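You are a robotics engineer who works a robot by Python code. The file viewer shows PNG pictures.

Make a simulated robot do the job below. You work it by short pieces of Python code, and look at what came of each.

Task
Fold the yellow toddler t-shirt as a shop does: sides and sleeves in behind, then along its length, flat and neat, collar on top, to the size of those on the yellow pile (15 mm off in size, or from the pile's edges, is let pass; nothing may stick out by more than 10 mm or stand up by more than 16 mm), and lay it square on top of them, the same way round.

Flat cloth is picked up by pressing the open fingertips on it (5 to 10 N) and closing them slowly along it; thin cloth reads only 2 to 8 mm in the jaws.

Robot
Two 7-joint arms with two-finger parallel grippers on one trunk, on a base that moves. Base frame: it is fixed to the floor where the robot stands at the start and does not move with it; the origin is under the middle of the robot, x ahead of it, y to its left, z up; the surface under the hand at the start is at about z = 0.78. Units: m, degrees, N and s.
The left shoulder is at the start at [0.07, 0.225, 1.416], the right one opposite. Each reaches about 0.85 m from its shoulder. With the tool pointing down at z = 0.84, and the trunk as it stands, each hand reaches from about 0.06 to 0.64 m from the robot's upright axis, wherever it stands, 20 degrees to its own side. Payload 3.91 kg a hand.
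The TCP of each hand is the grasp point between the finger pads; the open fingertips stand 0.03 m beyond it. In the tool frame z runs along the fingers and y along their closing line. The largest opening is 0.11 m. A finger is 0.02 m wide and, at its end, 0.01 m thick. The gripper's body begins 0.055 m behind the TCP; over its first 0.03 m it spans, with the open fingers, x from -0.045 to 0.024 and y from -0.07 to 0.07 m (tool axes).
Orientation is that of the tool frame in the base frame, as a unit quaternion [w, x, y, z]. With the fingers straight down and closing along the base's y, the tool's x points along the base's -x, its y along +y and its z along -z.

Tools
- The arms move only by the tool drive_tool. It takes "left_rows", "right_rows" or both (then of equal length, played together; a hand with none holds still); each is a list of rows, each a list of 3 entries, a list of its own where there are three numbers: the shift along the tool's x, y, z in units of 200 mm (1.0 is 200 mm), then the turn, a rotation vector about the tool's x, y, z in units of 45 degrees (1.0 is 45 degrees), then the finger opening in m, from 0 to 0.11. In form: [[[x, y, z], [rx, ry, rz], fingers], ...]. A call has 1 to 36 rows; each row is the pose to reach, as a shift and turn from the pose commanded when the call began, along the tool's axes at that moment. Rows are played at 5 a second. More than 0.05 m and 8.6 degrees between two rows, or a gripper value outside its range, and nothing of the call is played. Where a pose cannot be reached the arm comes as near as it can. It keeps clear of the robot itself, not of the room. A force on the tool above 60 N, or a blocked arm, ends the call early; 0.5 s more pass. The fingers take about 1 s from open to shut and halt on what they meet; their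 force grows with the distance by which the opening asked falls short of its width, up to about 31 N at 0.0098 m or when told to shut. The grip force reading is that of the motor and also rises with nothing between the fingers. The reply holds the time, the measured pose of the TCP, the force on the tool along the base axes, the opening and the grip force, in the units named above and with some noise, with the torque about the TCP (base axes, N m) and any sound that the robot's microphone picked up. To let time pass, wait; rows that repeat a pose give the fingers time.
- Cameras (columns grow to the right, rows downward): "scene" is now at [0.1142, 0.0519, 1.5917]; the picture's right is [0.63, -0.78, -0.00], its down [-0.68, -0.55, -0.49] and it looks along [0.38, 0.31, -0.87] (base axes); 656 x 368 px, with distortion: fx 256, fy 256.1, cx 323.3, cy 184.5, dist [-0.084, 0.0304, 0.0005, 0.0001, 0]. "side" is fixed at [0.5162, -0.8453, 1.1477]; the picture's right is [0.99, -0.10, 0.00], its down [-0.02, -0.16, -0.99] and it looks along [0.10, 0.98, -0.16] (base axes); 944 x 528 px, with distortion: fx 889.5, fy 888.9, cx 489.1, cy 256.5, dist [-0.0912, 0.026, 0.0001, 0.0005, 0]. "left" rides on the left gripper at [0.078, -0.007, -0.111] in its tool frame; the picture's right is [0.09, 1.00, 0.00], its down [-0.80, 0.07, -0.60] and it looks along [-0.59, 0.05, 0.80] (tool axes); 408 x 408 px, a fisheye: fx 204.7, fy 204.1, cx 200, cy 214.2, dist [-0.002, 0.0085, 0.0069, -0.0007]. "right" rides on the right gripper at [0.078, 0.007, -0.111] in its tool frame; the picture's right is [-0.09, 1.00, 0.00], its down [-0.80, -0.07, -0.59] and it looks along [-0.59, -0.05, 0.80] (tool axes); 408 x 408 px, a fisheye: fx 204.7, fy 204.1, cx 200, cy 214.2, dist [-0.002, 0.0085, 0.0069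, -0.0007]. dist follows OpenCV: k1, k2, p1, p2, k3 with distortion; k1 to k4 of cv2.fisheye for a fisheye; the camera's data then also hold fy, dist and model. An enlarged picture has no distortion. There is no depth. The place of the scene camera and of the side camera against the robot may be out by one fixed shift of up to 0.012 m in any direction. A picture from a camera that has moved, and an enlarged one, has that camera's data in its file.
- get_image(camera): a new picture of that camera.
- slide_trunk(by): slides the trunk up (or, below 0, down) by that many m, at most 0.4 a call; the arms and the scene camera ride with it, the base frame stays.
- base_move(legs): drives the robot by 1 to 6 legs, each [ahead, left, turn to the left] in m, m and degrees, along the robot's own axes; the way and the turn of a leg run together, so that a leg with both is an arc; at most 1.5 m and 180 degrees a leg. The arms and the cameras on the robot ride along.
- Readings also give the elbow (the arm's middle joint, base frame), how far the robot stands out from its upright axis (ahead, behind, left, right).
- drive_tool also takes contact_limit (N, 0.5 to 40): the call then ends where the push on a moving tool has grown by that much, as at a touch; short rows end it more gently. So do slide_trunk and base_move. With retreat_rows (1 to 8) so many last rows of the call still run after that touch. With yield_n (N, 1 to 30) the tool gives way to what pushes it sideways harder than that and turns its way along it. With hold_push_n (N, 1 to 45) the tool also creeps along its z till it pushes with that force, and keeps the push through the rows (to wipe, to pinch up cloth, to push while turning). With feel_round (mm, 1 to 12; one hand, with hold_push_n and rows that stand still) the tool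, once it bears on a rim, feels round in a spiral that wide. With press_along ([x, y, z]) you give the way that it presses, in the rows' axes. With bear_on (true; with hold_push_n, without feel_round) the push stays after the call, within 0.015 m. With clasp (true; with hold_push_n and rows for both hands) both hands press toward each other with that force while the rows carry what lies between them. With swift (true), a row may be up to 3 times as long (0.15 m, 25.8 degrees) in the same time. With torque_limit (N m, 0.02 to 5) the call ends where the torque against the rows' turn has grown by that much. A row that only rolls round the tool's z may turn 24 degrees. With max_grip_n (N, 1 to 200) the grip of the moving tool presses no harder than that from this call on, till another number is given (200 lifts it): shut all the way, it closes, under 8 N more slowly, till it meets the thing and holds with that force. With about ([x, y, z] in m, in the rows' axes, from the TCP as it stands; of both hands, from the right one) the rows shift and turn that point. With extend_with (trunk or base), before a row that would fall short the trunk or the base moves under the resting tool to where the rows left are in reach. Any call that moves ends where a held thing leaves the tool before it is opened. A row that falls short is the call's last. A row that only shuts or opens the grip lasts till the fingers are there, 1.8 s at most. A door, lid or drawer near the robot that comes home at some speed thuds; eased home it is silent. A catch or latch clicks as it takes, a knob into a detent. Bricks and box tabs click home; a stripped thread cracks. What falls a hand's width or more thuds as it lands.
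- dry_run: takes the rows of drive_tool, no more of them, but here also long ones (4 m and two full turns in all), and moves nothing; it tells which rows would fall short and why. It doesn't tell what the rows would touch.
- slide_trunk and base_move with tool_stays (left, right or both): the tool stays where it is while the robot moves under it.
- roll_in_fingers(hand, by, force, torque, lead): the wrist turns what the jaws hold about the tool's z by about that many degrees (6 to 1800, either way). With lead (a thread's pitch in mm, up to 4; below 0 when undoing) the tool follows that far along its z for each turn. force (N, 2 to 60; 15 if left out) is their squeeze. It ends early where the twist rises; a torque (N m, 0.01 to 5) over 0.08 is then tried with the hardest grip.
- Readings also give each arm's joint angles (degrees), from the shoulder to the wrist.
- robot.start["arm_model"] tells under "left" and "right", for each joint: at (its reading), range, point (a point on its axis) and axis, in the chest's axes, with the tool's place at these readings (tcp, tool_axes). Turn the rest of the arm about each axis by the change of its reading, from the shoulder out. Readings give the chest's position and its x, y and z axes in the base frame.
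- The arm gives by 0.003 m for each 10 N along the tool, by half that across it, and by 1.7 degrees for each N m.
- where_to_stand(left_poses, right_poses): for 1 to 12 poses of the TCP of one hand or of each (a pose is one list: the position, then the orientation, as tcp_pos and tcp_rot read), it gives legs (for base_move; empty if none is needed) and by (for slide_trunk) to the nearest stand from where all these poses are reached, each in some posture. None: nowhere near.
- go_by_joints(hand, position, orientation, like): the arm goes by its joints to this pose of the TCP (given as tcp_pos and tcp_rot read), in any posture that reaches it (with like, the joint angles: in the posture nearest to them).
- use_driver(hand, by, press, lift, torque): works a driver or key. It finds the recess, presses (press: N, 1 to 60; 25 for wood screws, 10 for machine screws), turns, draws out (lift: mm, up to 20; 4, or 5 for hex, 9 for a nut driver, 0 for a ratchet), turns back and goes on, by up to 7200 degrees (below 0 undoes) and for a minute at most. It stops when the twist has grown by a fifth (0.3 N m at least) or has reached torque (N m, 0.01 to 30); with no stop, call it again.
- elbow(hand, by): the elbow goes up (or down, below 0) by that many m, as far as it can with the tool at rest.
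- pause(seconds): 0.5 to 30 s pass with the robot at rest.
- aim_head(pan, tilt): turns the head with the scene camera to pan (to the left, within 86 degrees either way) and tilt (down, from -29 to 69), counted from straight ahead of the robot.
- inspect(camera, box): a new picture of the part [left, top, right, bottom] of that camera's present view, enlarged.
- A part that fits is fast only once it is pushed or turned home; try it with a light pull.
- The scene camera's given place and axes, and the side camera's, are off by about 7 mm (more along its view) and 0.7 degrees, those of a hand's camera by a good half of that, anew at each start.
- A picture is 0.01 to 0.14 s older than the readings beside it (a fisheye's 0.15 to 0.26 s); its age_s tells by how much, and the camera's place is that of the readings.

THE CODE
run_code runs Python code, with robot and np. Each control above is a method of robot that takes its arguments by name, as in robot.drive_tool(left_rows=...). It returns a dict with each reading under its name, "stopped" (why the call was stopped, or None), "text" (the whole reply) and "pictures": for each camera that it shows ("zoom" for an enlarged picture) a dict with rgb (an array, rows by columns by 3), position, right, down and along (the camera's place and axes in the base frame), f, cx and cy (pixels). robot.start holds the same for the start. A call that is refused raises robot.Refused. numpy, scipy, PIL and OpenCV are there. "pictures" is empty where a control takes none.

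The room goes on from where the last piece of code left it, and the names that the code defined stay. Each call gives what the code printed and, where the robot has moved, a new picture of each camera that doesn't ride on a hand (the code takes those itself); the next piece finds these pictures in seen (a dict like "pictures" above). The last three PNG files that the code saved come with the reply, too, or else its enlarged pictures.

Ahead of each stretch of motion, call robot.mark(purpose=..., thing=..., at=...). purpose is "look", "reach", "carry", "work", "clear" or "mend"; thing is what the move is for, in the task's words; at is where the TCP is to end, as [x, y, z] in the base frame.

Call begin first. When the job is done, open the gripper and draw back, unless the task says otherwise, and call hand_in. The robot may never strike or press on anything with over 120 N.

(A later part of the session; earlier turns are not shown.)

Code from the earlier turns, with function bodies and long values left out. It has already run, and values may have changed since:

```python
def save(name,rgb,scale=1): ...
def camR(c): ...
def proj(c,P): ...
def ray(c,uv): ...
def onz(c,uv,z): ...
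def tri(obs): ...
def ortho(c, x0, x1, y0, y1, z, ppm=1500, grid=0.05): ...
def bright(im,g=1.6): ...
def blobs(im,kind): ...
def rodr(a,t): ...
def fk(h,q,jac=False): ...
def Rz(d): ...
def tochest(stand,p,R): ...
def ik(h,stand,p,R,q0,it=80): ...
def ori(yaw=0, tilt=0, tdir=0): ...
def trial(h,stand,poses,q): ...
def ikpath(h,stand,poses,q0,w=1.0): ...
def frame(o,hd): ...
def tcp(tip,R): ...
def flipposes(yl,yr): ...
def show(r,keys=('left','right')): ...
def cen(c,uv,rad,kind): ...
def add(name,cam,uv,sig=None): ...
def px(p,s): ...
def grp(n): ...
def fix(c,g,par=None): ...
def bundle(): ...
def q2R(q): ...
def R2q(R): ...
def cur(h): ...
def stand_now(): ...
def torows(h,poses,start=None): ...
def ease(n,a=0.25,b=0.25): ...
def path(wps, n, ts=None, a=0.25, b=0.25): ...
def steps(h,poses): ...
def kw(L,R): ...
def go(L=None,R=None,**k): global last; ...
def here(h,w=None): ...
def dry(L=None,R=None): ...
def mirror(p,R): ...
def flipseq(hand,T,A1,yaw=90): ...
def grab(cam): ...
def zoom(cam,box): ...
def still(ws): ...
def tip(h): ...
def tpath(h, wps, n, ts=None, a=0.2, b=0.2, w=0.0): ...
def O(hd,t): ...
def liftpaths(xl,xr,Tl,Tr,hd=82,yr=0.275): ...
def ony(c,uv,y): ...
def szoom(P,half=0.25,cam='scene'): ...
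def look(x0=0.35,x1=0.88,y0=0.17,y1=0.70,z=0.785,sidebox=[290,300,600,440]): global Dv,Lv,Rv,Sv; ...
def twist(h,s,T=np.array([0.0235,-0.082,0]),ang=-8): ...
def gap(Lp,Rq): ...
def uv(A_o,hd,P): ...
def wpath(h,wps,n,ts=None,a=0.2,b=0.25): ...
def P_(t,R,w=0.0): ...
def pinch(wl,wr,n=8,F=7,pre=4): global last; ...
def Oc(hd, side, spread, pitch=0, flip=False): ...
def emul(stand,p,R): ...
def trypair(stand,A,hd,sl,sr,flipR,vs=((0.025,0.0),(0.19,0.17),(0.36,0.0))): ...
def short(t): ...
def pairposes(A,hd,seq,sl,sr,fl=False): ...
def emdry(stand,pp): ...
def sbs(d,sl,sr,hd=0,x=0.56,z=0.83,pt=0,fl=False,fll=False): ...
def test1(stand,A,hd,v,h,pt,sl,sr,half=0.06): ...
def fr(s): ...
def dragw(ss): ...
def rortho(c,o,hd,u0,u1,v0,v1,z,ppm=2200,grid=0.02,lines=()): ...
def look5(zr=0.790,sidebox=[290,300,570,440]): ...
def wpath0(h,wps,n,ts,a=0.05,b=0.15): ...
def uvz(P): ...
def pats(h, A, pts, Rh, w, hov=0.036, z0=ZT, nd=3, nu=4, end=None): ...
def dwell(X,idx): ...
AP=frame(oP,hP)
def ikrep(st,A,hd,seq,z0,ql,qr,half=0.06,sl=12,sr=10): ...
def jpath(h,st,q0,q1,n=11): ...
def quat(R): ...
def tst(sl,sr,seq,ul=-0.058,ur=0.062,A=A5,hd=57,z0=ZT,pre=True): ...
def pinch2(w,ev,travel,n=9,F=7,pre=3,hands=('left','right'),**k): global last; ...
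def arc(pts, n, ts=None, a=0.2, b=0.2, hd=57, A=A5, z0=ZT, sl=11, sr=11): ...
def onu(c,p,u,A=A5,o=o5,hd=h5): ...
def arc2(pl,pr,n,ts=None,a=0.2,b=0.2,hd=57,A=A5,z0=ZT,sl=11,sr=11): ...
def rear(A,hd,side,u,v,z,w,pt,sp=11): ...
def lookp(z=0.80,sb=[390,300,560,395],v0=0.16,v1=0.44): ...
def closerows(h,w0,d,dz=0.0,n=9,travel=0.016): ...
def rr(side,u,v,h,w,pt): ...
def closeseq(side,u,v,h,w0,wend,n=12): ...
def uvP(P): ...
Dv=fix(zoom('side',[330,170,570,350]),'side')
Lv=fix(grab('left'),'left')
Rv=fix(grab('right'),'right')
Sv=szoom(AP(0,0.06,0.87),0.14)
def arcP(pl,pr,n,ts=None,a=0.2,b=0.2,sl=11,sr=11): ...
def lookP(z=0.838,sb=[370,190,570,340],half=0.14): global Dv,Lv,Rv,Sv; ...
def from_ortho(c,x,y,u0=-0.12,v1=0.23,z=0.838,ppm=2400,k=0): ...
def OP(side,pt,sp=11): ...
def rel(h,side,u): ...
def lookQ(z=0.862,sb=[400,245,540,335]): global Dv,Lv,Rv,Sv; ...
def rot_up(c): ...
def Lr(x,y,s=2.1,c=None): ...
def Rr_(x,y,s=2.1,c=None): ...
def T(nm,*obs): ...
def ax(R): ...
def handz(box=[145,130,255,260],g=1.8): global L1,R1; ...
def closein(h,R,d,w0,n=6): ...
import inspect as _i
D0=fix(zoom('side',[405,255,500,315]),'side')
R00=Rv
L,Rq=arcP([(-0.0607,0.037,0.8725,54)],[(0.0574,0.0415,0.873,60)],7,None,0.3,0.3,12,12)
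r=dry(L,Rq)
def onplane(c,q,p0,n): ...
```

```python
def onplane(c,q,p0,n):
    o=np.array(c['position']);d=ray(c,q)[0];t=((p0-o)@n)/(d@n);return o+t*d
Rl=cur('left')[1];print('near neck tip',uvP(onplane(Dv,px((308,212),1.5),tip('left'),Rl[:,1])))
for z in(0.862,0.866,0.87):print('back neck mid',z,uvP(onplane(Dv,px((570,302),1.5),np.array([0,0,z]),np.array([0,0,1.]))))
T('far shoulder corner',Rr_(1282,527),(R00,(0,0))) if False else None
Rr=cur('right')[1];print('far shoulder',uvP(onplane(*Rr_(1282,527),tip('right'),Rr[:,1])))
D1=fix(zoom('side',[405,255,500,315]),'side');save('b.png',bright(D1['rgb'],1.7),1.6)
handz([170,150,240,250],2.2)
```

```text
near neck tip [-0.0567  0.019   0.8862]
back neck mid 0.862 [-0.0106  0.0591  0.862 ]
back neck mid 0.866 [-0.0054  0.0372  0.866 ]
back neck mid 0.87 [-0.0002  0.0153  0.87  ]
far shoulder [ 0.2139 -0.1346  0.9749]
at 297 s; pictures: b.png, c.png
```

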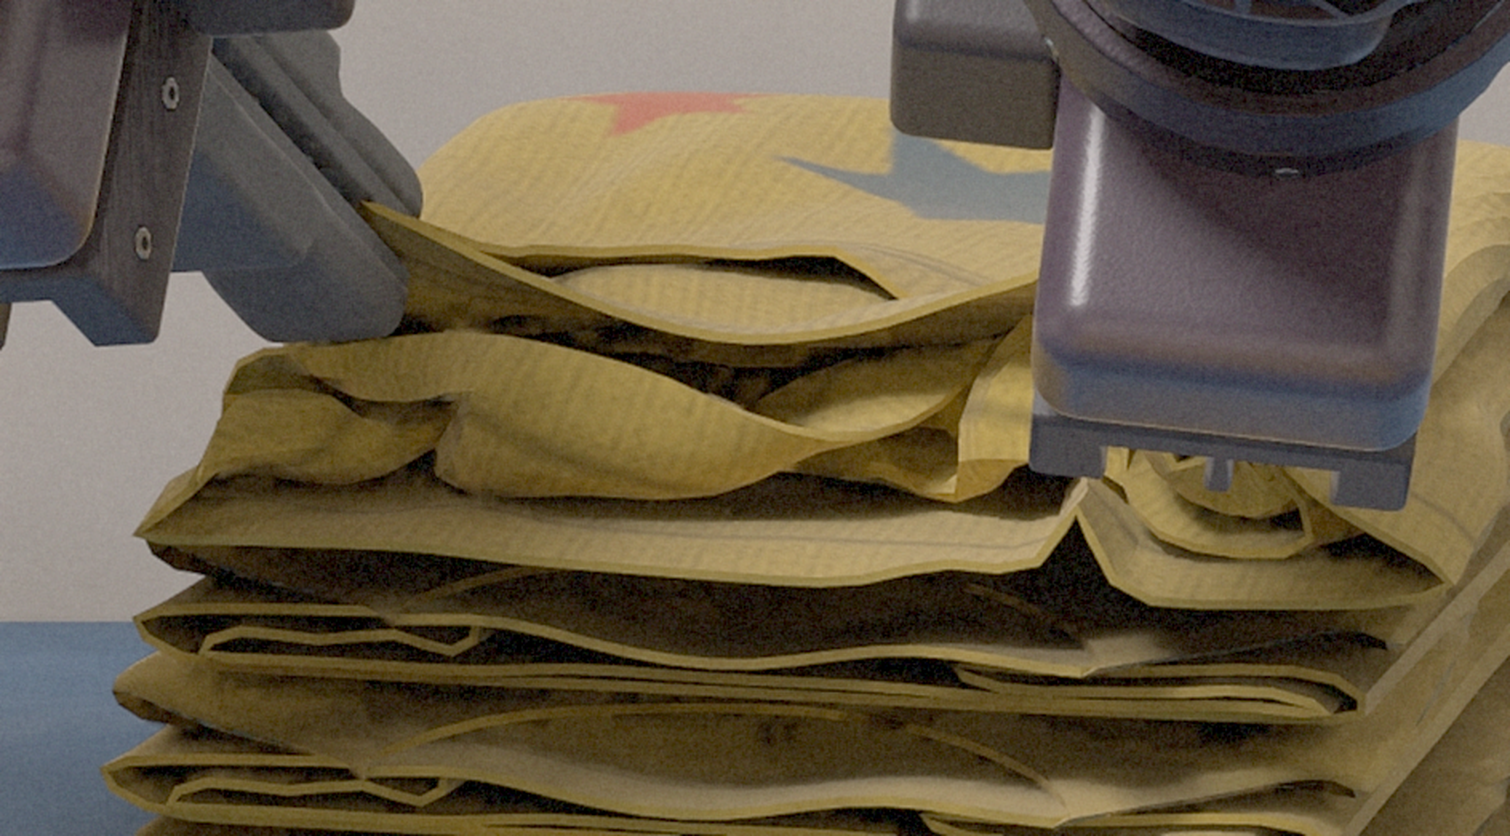

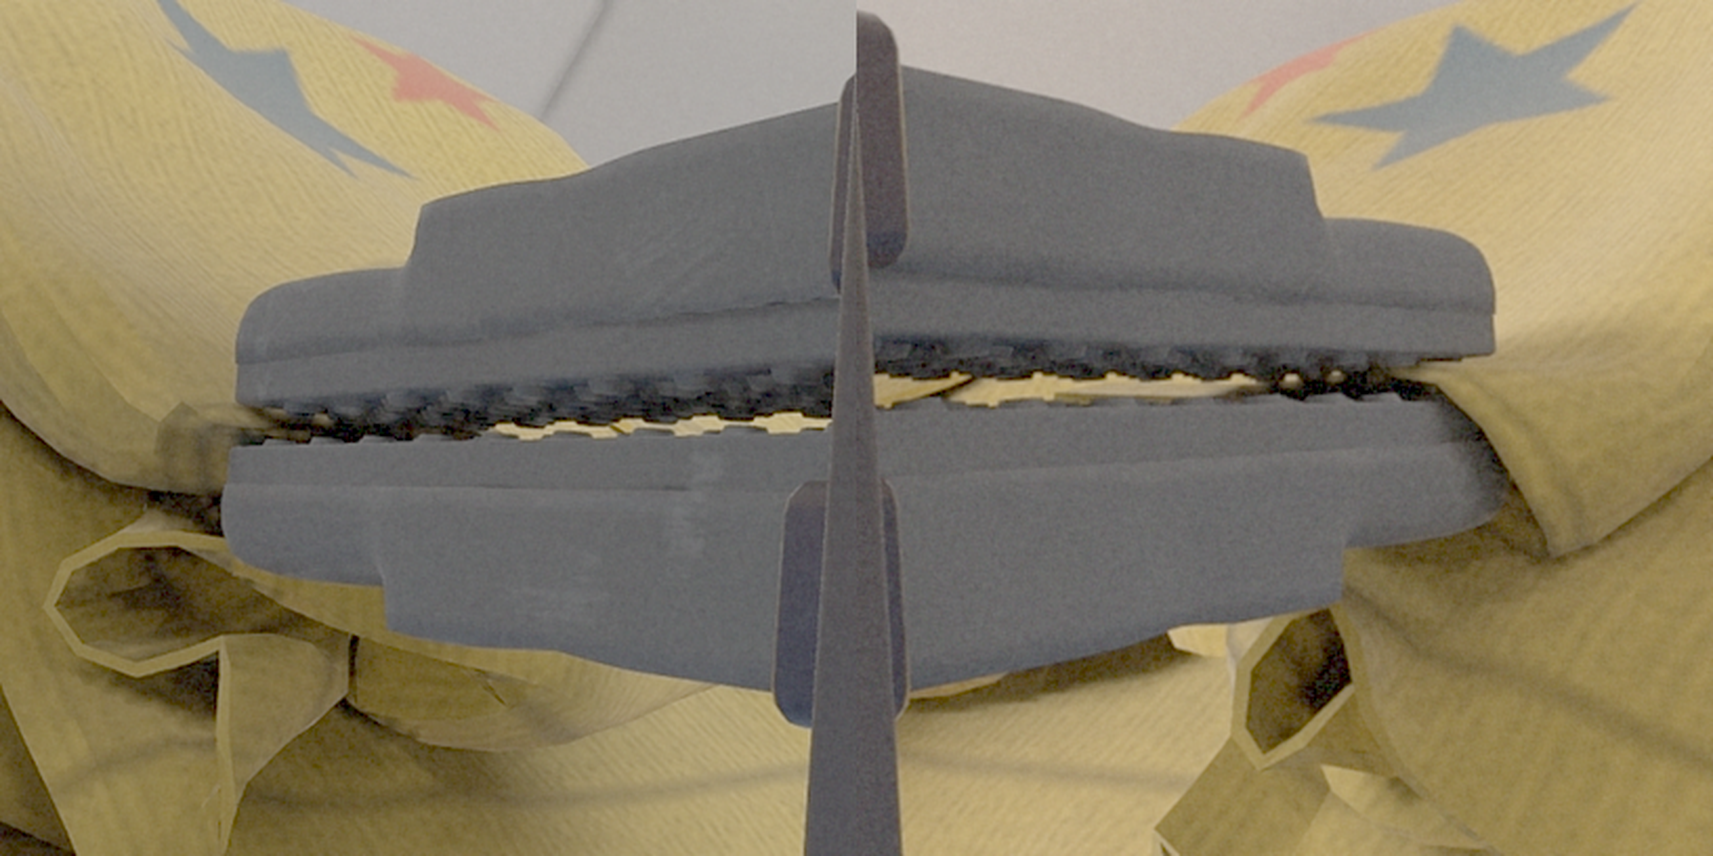

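```python
L,Rq=arcP([(-0.0607,0.0225,0.871,60)],[(0.0574,0.028,0.8705,64)],6,None,0.3,0.3,12,12)
r=dry(L,Rq)
if 'every row' in r['text']:
    robot.mark(purpose='mend',thing='yellow t-shirt: draw the collar end level with the hem',at=list(map(float,L[-1][0])))
    go(L,Rq)
    print(uvP(tip('left')),uvP(tip('right')))
    lookQ(0.870);handz([100,95,290,260],1.9)
```

```text
steps (np.float64(0.0036), np.float64(1.3)) (np.float64(0.0033), np.float64(0.8)) | every row is in reach
t 298.9 stopped: None
left pos [0.5514 0.7356 0.885 ] rot [0.164 0.18  0.843 0.479] F [2.9, 4.3, -4.1] w 0.0024 g 31.2 q [74.6, -6.5, -108.2, 71.7, -55.6, -69.9, 81.1]
right pos [0.6771 0.7011 0.8836] rot [-0.535  0.842 -0.07  -0.011] F [4.3, -0.7, 0.5] w 0.0024 g 31.2 q [63.9, 60.6, -101.9, 92.1, 9.2, -2.0, -8.6]
base [0.1335, 0.334, 53.3] chest [0.1403, 0.3384, 1.2367]
[-0.0603  0.0224  0.8704] [0.0574 0.0271 0.8708]
at 299 s; pictures: scene, side, b.png, a.png, c.png
```

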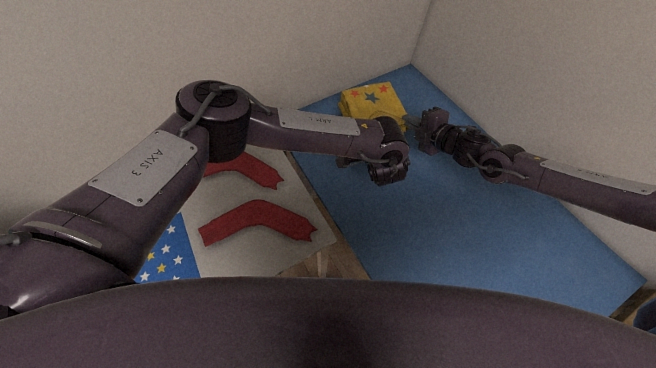

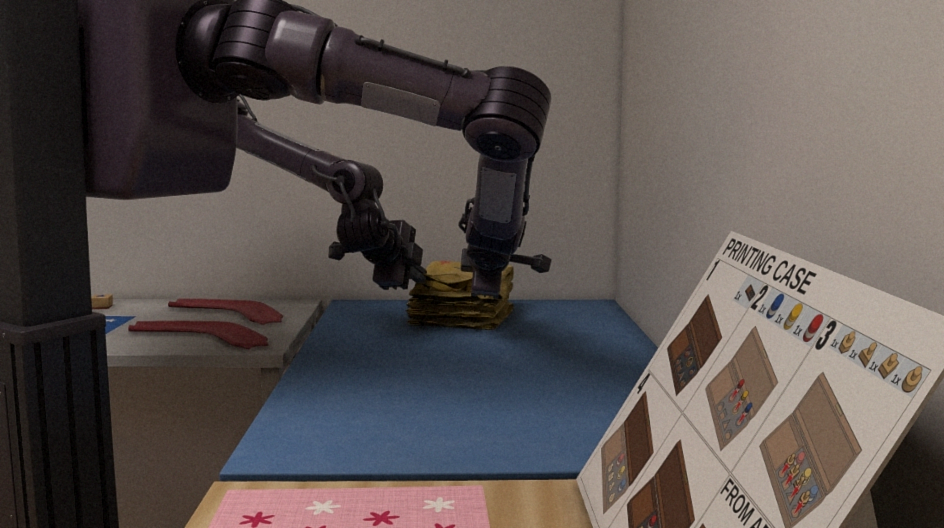

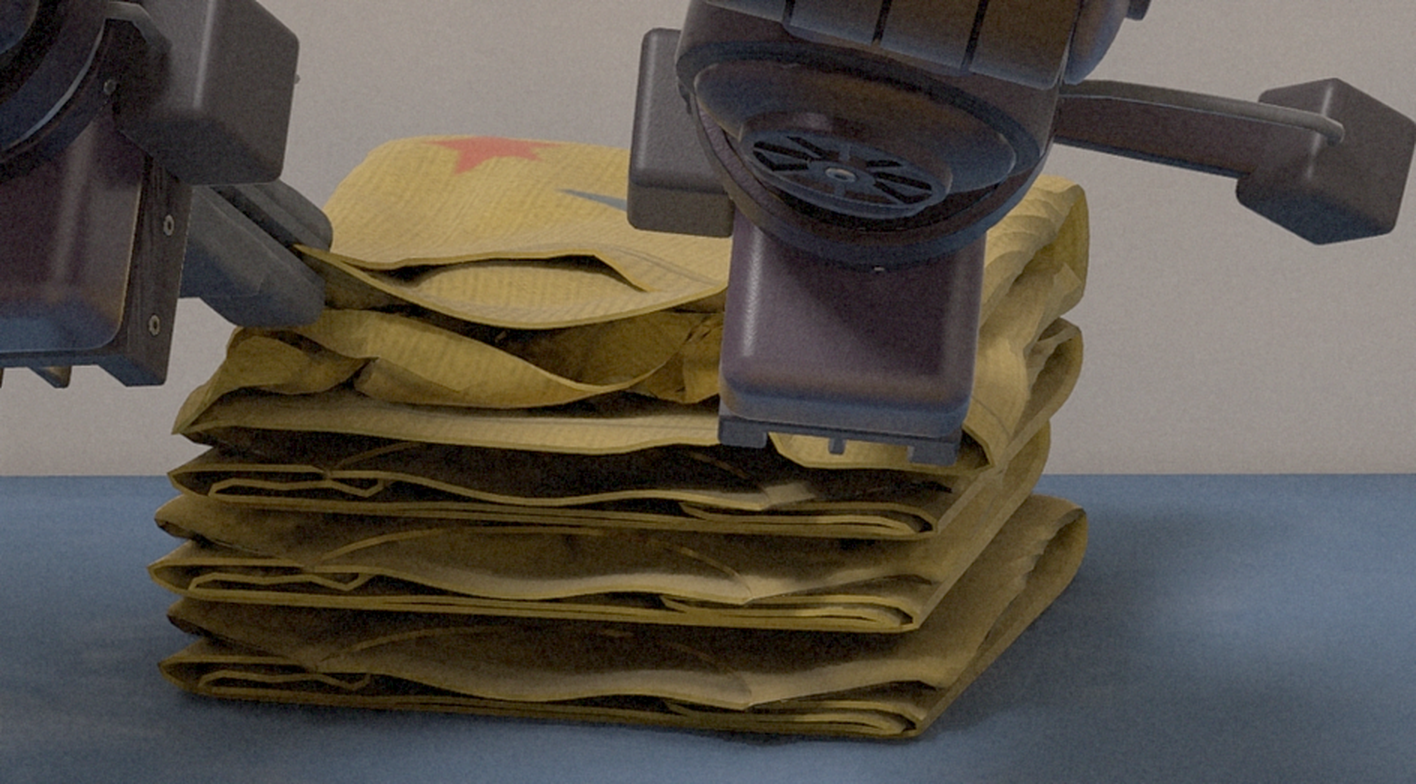

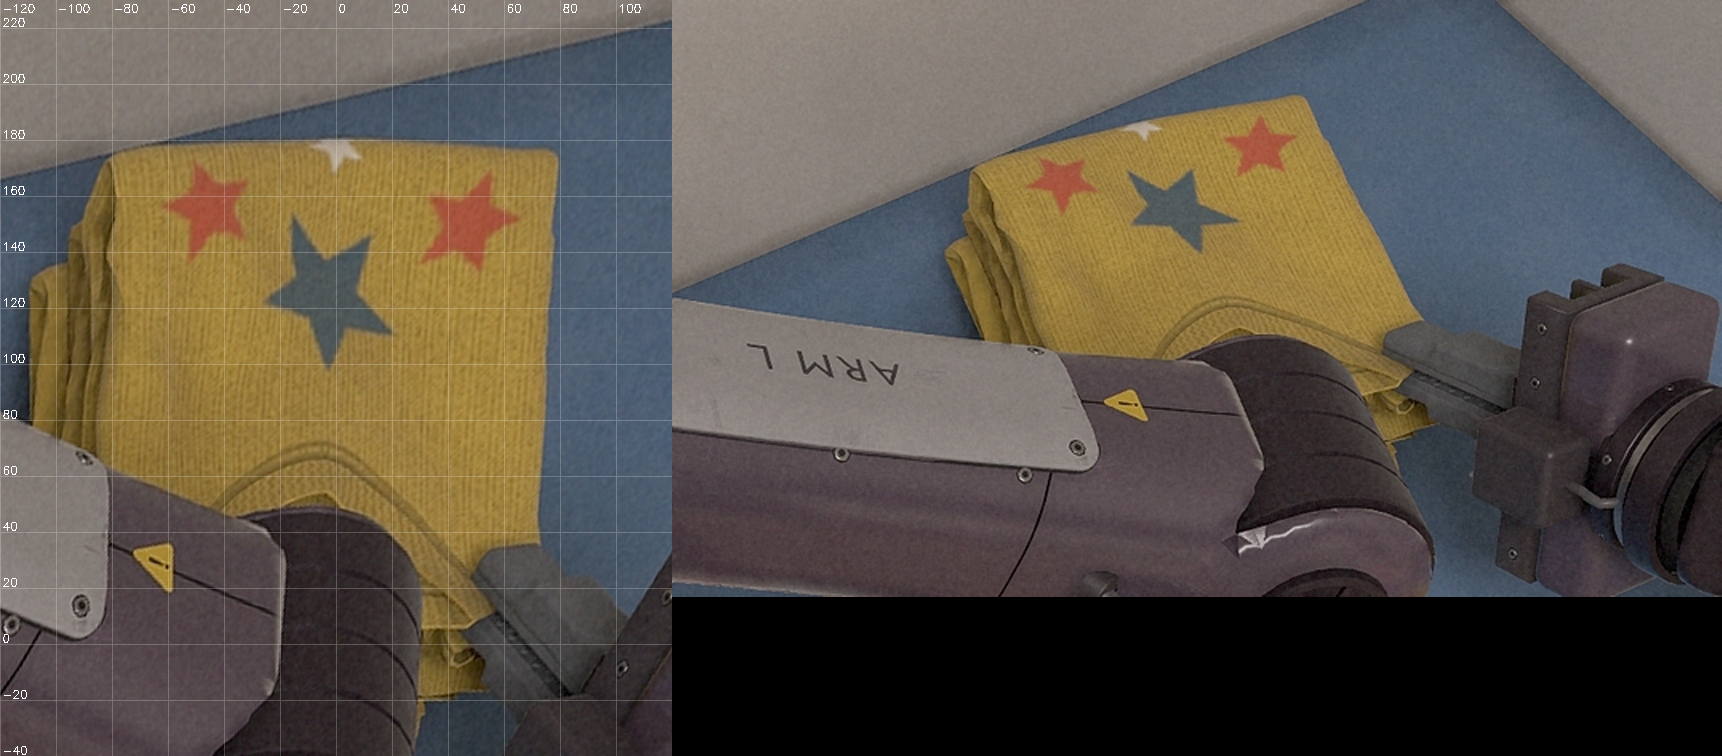

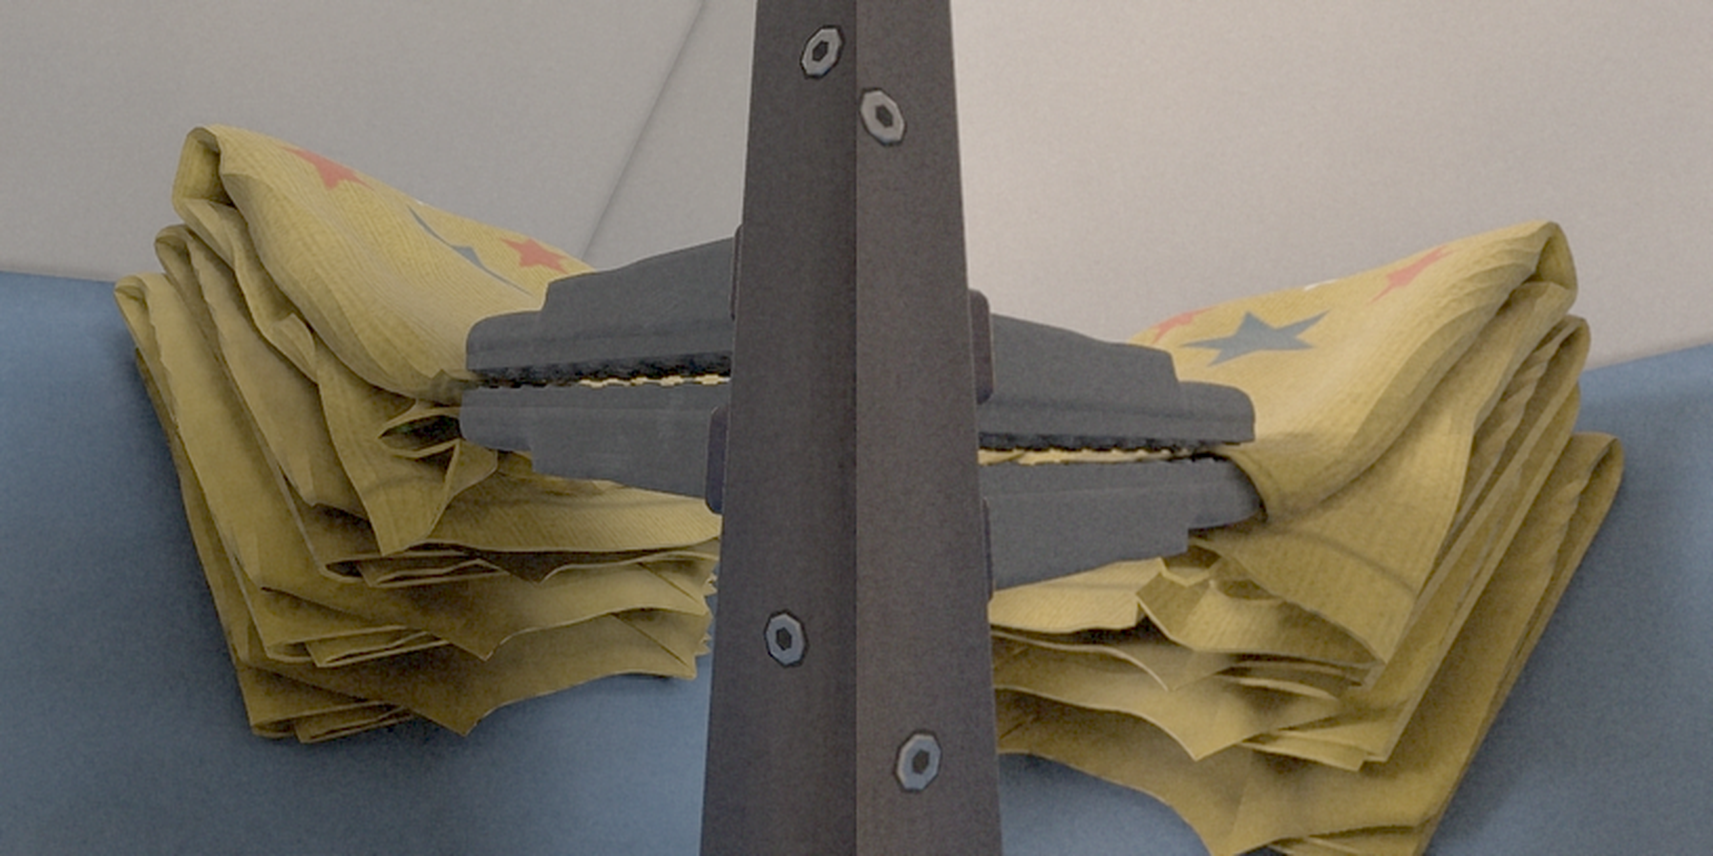

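```python
def rel2(h,side):
    t=tip(h);R=cur(h)[1];ev=AP(0,1,0)-AP(0,0,0);y=R[:,1]*np.sign(R[:,1]@(ev+[0,0,1]))
    t1=t+y*0.006
    return wpath0(h,[(t1,R,0.020),(t1-ev*0.028+[0,0,0.003],R,0.020),(t1-ev*0.05+[0,0,0.016],OP(side,56,12),0.020)],11,[0,1.2,2.3,3.3],a=0.1,b=0.25)
L=rel2('left',-1);Rq=rel2('right',1)
r=dry(L,Rq)
if 'every row' in r['text']:
    robot.mark(purpose='clear',thing='yellow t-shirt: let go of the shoulders',at=list(map(float,L[-1][0])))
    go(L,Rq)
    print(uvP(tip('left')),uvP(tip('right')))
    lookQ(0.868);handz([100,95,290,260],1.9)
```

```text
steps (np.float64(0.0109), np.float64(1.4)) (np.float64(0.0109), np.float64(2.7)) | every row is in reach
t 301.5 stopped: None
left pos [0.5382 0.6918 0.9084] rot [0.159 0.178 0.862 0.448] F [0.5, 2.4, -4.1] w 0.0202 g 0.1 q [66.6, -5.5, -93.1, 76.8, -70.4, -79.1, 83.3]
right pos [0.6641 0.6573 0.9085] rot [-0.477  0.875 -0.081 -0.022] F [3.0, -1.6, 0.2] w 0.0204 g 0.1 q [70.3, 70.1, -102.5, 104.1, -3.5, -5.2, -5.2]
base [0.1335, 0.334, 53.3] chest [0.1402, 0.3378, 1.2371]
[-0.0603 -0.0244  0.8919] [ 0.0578 -0.0206  0.8922]
at 301 s; pictures: scene, side, b.png, a.png, c.png
```

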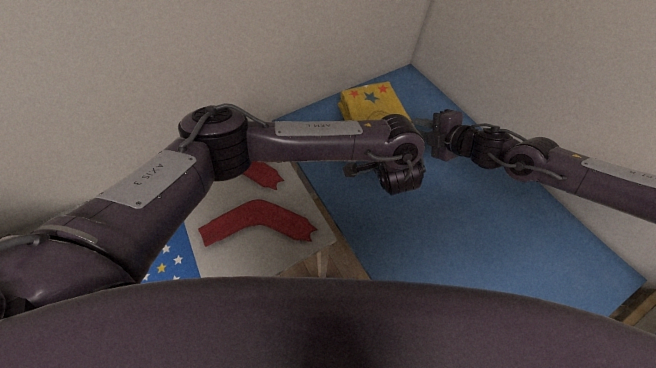

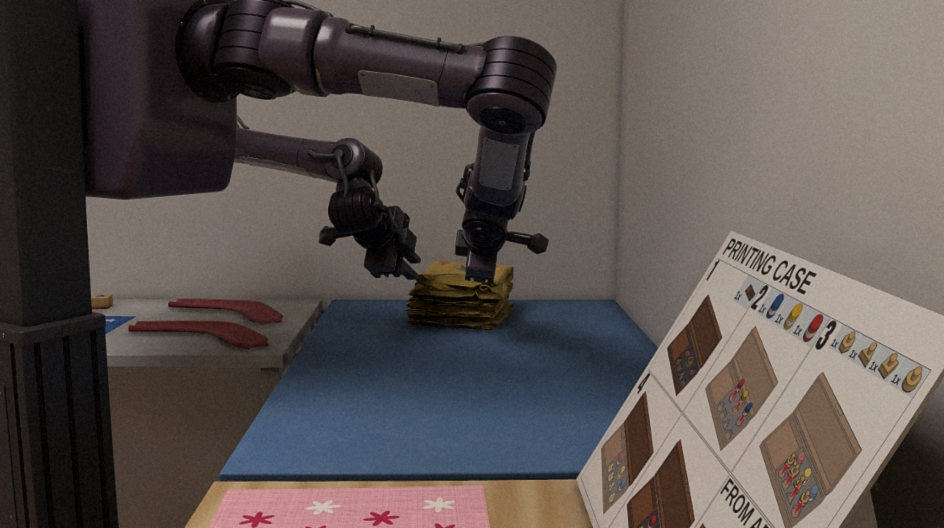

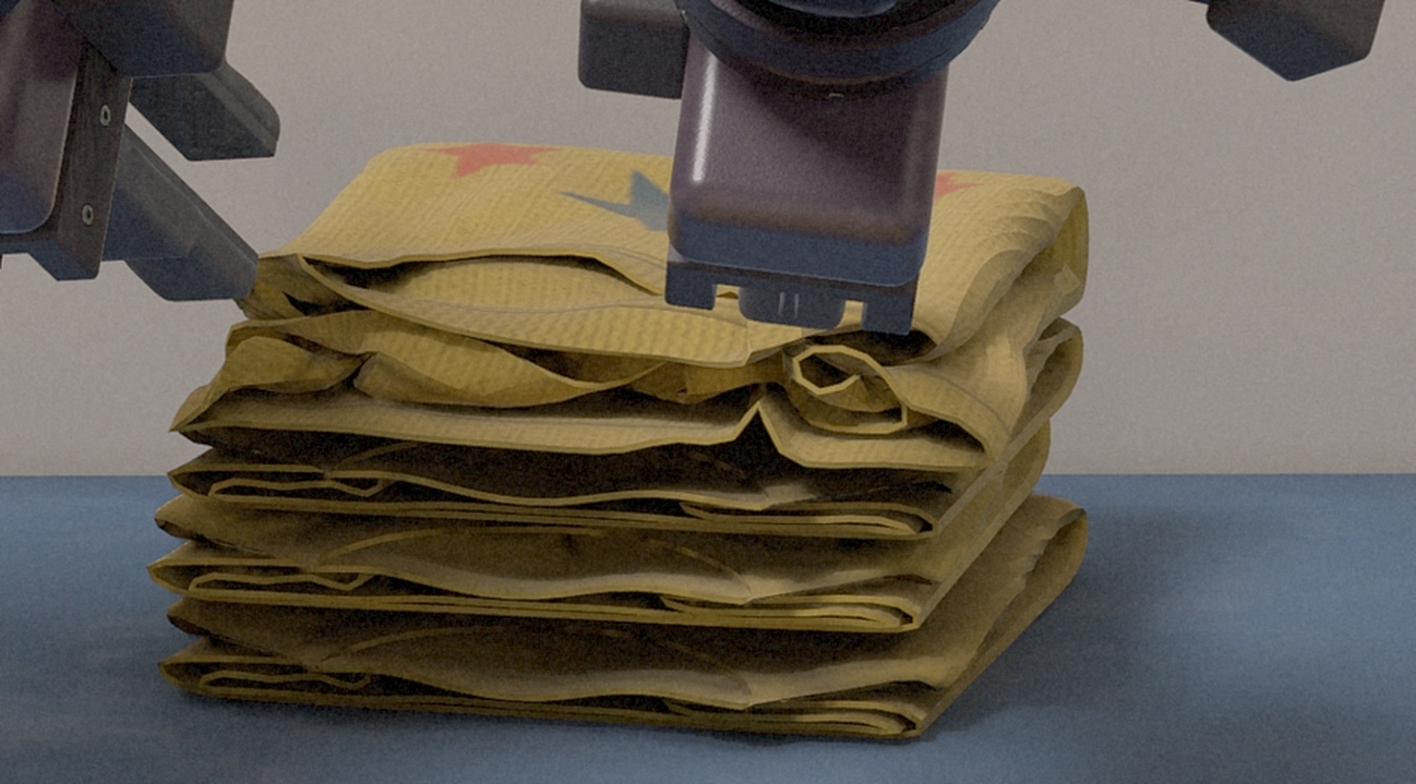

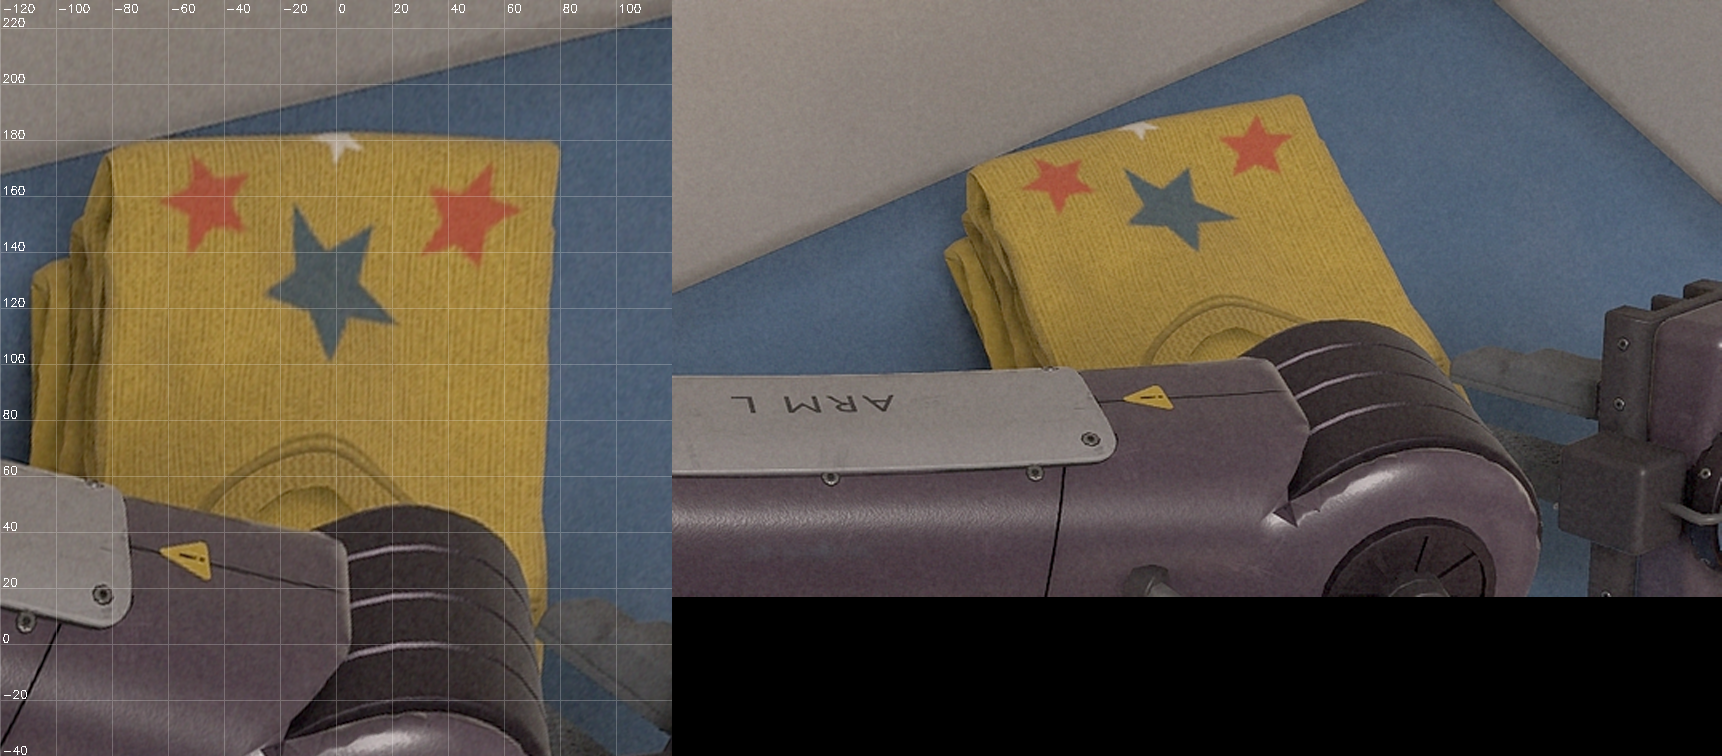

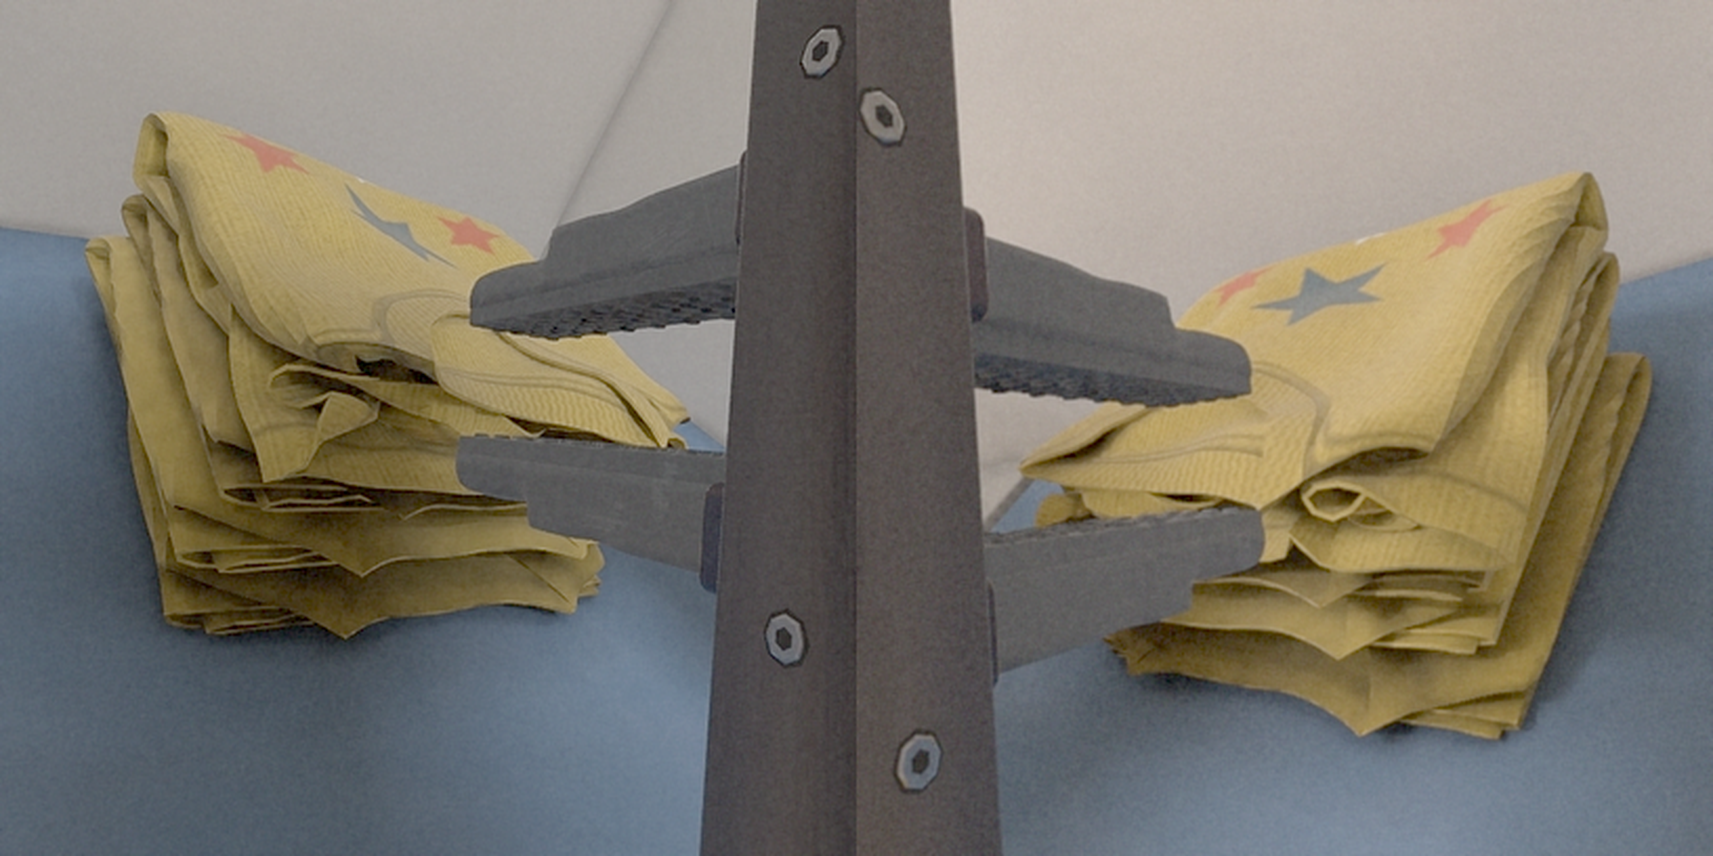

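```python
D=lambda x,y:(Dv,px((x,y),1.5))
T('near neck tip',D(300,257),Lr(436,364),Rr_(1022,468))
T('far neck tip',D(750,364),Rr_(1258,503))
T('far neck tip(L)',Lr(680,445),Rr_(1258,503))
T('far shoulder',D(938,352),Rr_(1435,449))
T('far hem corner',D(992,460),Rr_(1515,567))
T('near hem corner',D(172,430),Lr(268,482))
T('hem pleat',D(760,402),Rr_(1290,535))
T('far curl top',D(830,346),Rr_(1325,482))
T('near curl',D(232,326),Lr(272,375))
T('red near',Lr(268,153),D(490,155),Rr_(1240,286))
T('red far',Lr(470,233),Rr_(1462,228))
T('blue',Lr(398,230),Rr_(1320,291))
T('near fold top',Lr(152,114),D(385,150))
T('far fold top',Rr_(1588,173),D(1083,190))
T('far fold low',Rr_(1605,235),D(1087,275))
print('pile')
T('pile far hem corner',Rr_(1484,590),D(935,530))
T('pile near hem corner',Lr(225,493),D(168,475))
T('pile far fold',Rr_(1615,262),D(1080,340))
T('pile far neck tip',Rr_(1322,606),D(765,505))
```

```text
near neck tip [-0.0537  0.0066  0.8783] [0.0015 0.0009 0.0012]
far neck tip [0.0396 0.0033 0.8615] [0.0009 0.0009]
far neck tip(L) [ 0.0459 -0.0043  0.8671] [0.0005 0.0005]
far shoulder [0.0755 0.0241 0.8605] [0.0006 0.0006]
far hem corner [0.0911 0.0056 0.842 ] [0.0015 0.0015]
near hem corner [-0.0823  0.005   0.8418] [0. 0.]
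hem pleat [0.0427 0.0039 0.8523] [0.0009 0.0009]
far curl top [0.0559 0.0086 0.8639] [0.0004 0.0004]
near curl [-0.0774  0.0299  0.8576] [0.0021 0.0021]
red near [-0.0489  0.1501  0.8765] [0.0006 0.0022 0.0017]
red far [0.0471 0.1518 0.8702] [0.0003 0.0003]
blue [-0.0004  0.1304  0.8689] [0.0005 0.0005]
near fold top [-0.0803  0.17    0.8731] [0.0021 0.0021]
far fold top [0.0811 0.1726 0.8704] [0.0011 0.0011]
far fold low [0.0859 0.1518 0.855 ] [0.0013 0.0013]
pile
pile far hem corner [0.077  0.0169 0.8247] [0.0012 0.0012]
pile near hem corner [-0.086   0.0146  0.8304] [0.0001 0.0001]
pile far fold [0.0807 0.1753 0.8361] [0.0014 0.0014]
pile far neck tip [0.0445 0.0006 0.8318] [0.0009 0.0009]
at 301 s; pictures: none, as the robot has not moved
```

```python
ez=np.array([0,0,1.])
for q in[(1515,567),(1530,520),(1540,470),(1545,400),(1548,365),(1570,320),(1590,255)]:
    print(q,[uvP(onplane(*Rr_(*q),ez*z,ez))[:2].tolist() for z in(0.843,0.848,0.853)])
print('chest edge')
for q in[(1437,449),(1480,390),(1520,320),(1555,240),(1580,190)]:
    print(q,[uvP(onplane(*Rr_(*q),ez*z,ez))[:2].tolist() for z in(0.858,0.863,0.868)])
print('pile edge')
for q in[(1484,590),(1520,530),(1550,440),(1590,340)]:
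    print(q,[uvP(onplane(*Rr_(*q),ez*z,ez))[:2].tolist() for z in(0.825,0.83,0.835)])
D1=fix(zoom('side',[465,265,520,305]),'side');save('b.png',bright(D1['rgb'],1.8),1.6)
R2=fix(zoom('right',[150,95,270,215]),'right');L2=fix(zoom('left',[135,95,255,215]),'left')
save('c.png',bright(np.hstack([np.rot90(L2['rgb'],1),np.rot90(R2['rgb'],-1)]),1.9),2.1)
```

```text
(1515, 567) [[0.0933, 0.0039], [0.0961, -0.0019], [0.0989, -0.0076]]
(1530, 520) [[0.0926, 0.0193], [0.0954, 0.0128], [0.0982, 0.0064]]
(1540, 470) [[0.0904, 0.0382], [0.0933, 0.0308], [0.0962, 0.0235]]
(1545, 400) [[0.0843, 0.0708], [0.0875, 0.0619], [0.0907, 0.0531]]
(1548, 365) [[0.0808, 0.0906], [0.0841, 0.0808], [0.0875, 0.071]]
(1570, 320) [[0.081, 0.118], [0.0843, 0.1069], [0.0877, 0.0959]]
(1590, 255) [[0.0773, 0.1684], [0.0808, 0.155], [0.0843, 0.1416]]
chest edge
(1437, 449) [[0.0746, 0.0275], [0.0788, 0.0196], [0.0831, 0.0116]]
(1480, 390) [[0.077, 0.0535], [0.0811, 0.0441], [0.0853, 0.0348]]
(1520, 320) [[0.0773, 0.0913], [0.0814, 0.0799], [0.0855, 0.0685]]
(1555, 240) [[0.0739, 0.1498], [0.0782, 0.1352], [0.0825, 0.1207]]
(1580, 190) [[0.0724, 0.1967], [0.0768, 0.1796], [0.0811, 0.1625]]
pile edge
(1484, 590) [[0.0786, 0.0161], [0.0816, 0.0107], [0.0845, 0.0053]]
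(1520, 530) [[0.0811, 0.0386], [0.0839, 0.0323], [0.0868, 0.026]]
(1550, 440) [[0.0792, 0.0794], [0.0821, 0.0715], [0.085, 0.0635]]
(1590, 340) [[0.0784, 0.139], [0.0814, 0.1287], [0.0844, 0.1184]]
at 301 s; pictures: b.png, c.png
```

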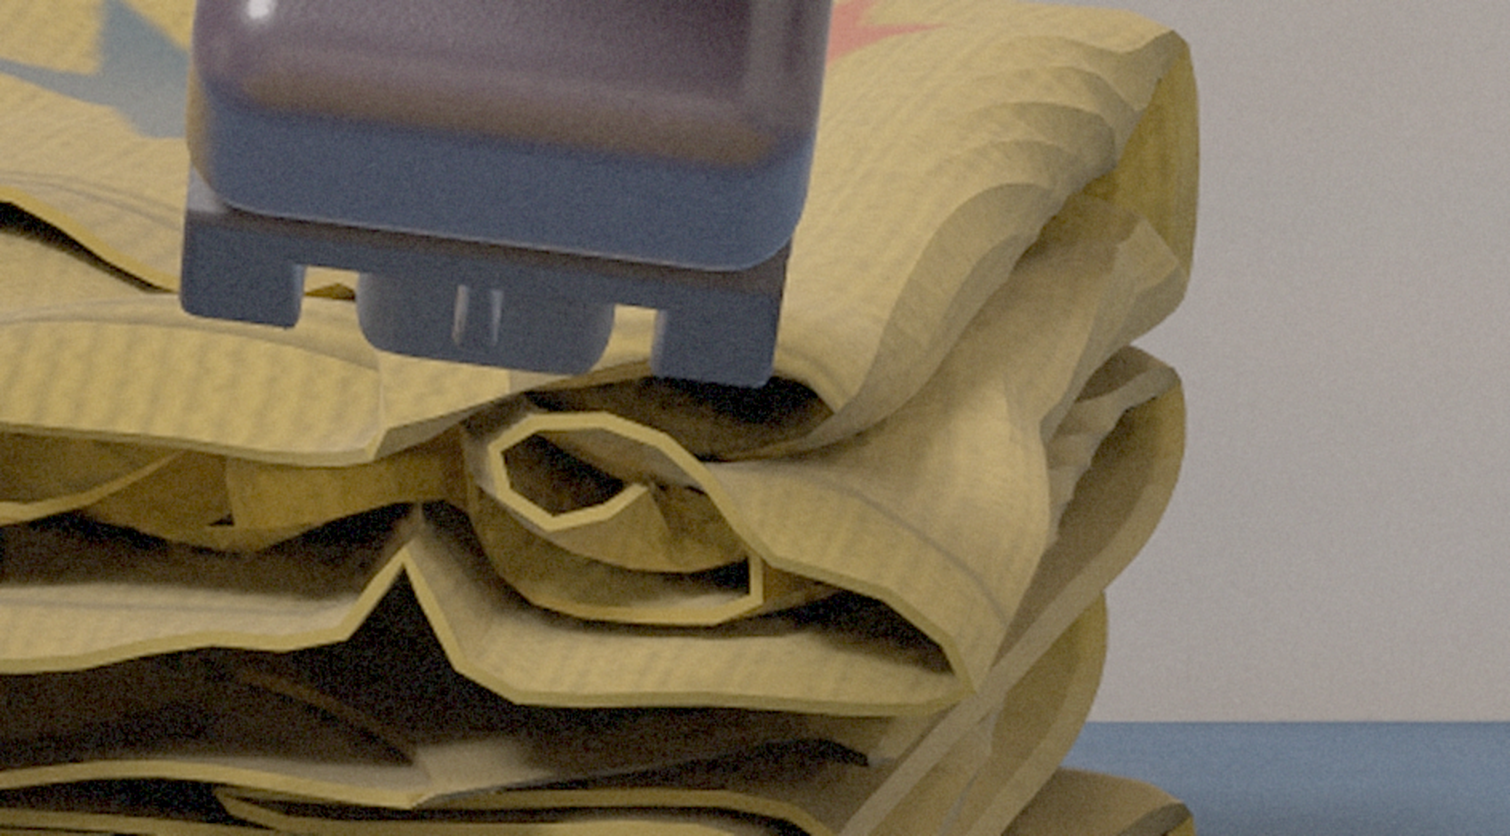

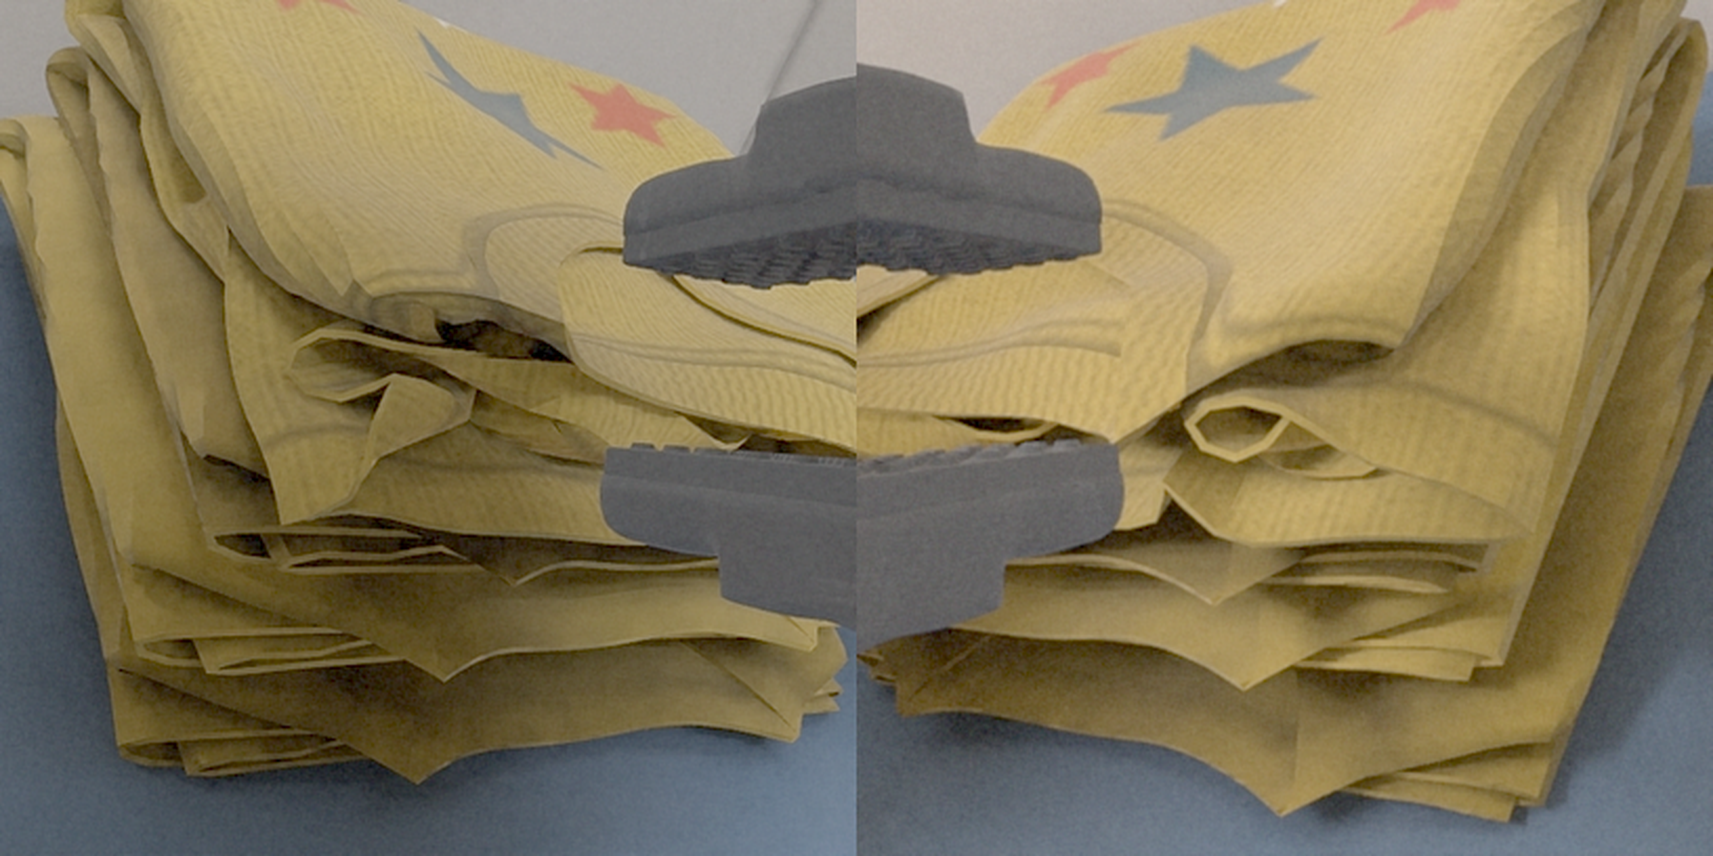

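```python
w=0.024
def rr(u,v,z,pt=58,sp=12): return rear(AP,73,1,u,v,z,w,pt,sp)
Rq=wpath('right',[rr(0.092,-0.022,0.876),rr(0.109,0.004,0.863),rr(0.107,0.020,0.8555),rr(0.092,0.021,0.8555),rr(0.070,0.021,0.856)],20,[0,1,1.9,2.6,3.5,5.2],a=0.15,b=0.15)
r=dry(None,Rq)
if 'every row' in r['text']:
    robot.mark(purpose='work',thing='yellow t-shirt: tuck the far hem corner in',at=list(map(float,Rq[-1][0])))
    go(None,Rq)
    print(uvP(tip('right')))
    D1=fix(zoom('side',[455,262,525,312]),'side');save('b.png',bright(D1['rgb'],1.8),1.6)
    handz([120,110,270,250],1.9)
```

```text
steps None (np.float64(0.0122), np.float64(0.5)) | every row is in reach
t 305.7 stopped: None
left pos [0.5384 0.6918 0.9085] rot [0.159 0.178 0.862 0.448] F [0.7, 2.4, -3.6] w 0.0202 g 0.0 q [67.3, -6.0, -93.7, 76.5, -71.7, -78.4, 85.1]
right pos [0.6898 0.7001 0.8811] rot [-0.491  0.867 -0.078 -0.02 ] F [4.3, -0.1, 2.7] w 0.0235 g 0.1 q [68.2, 60.3, -102.6, 90.6, 0.4, -1.1, -4.9]
base [0.1335, 0.334, 53.3] chest [0.1403, 0.3382, 1.2368]
[0.0698 0.0284 0.8656]
at 306 s; pictures: scene, side, b.png, c.png
```

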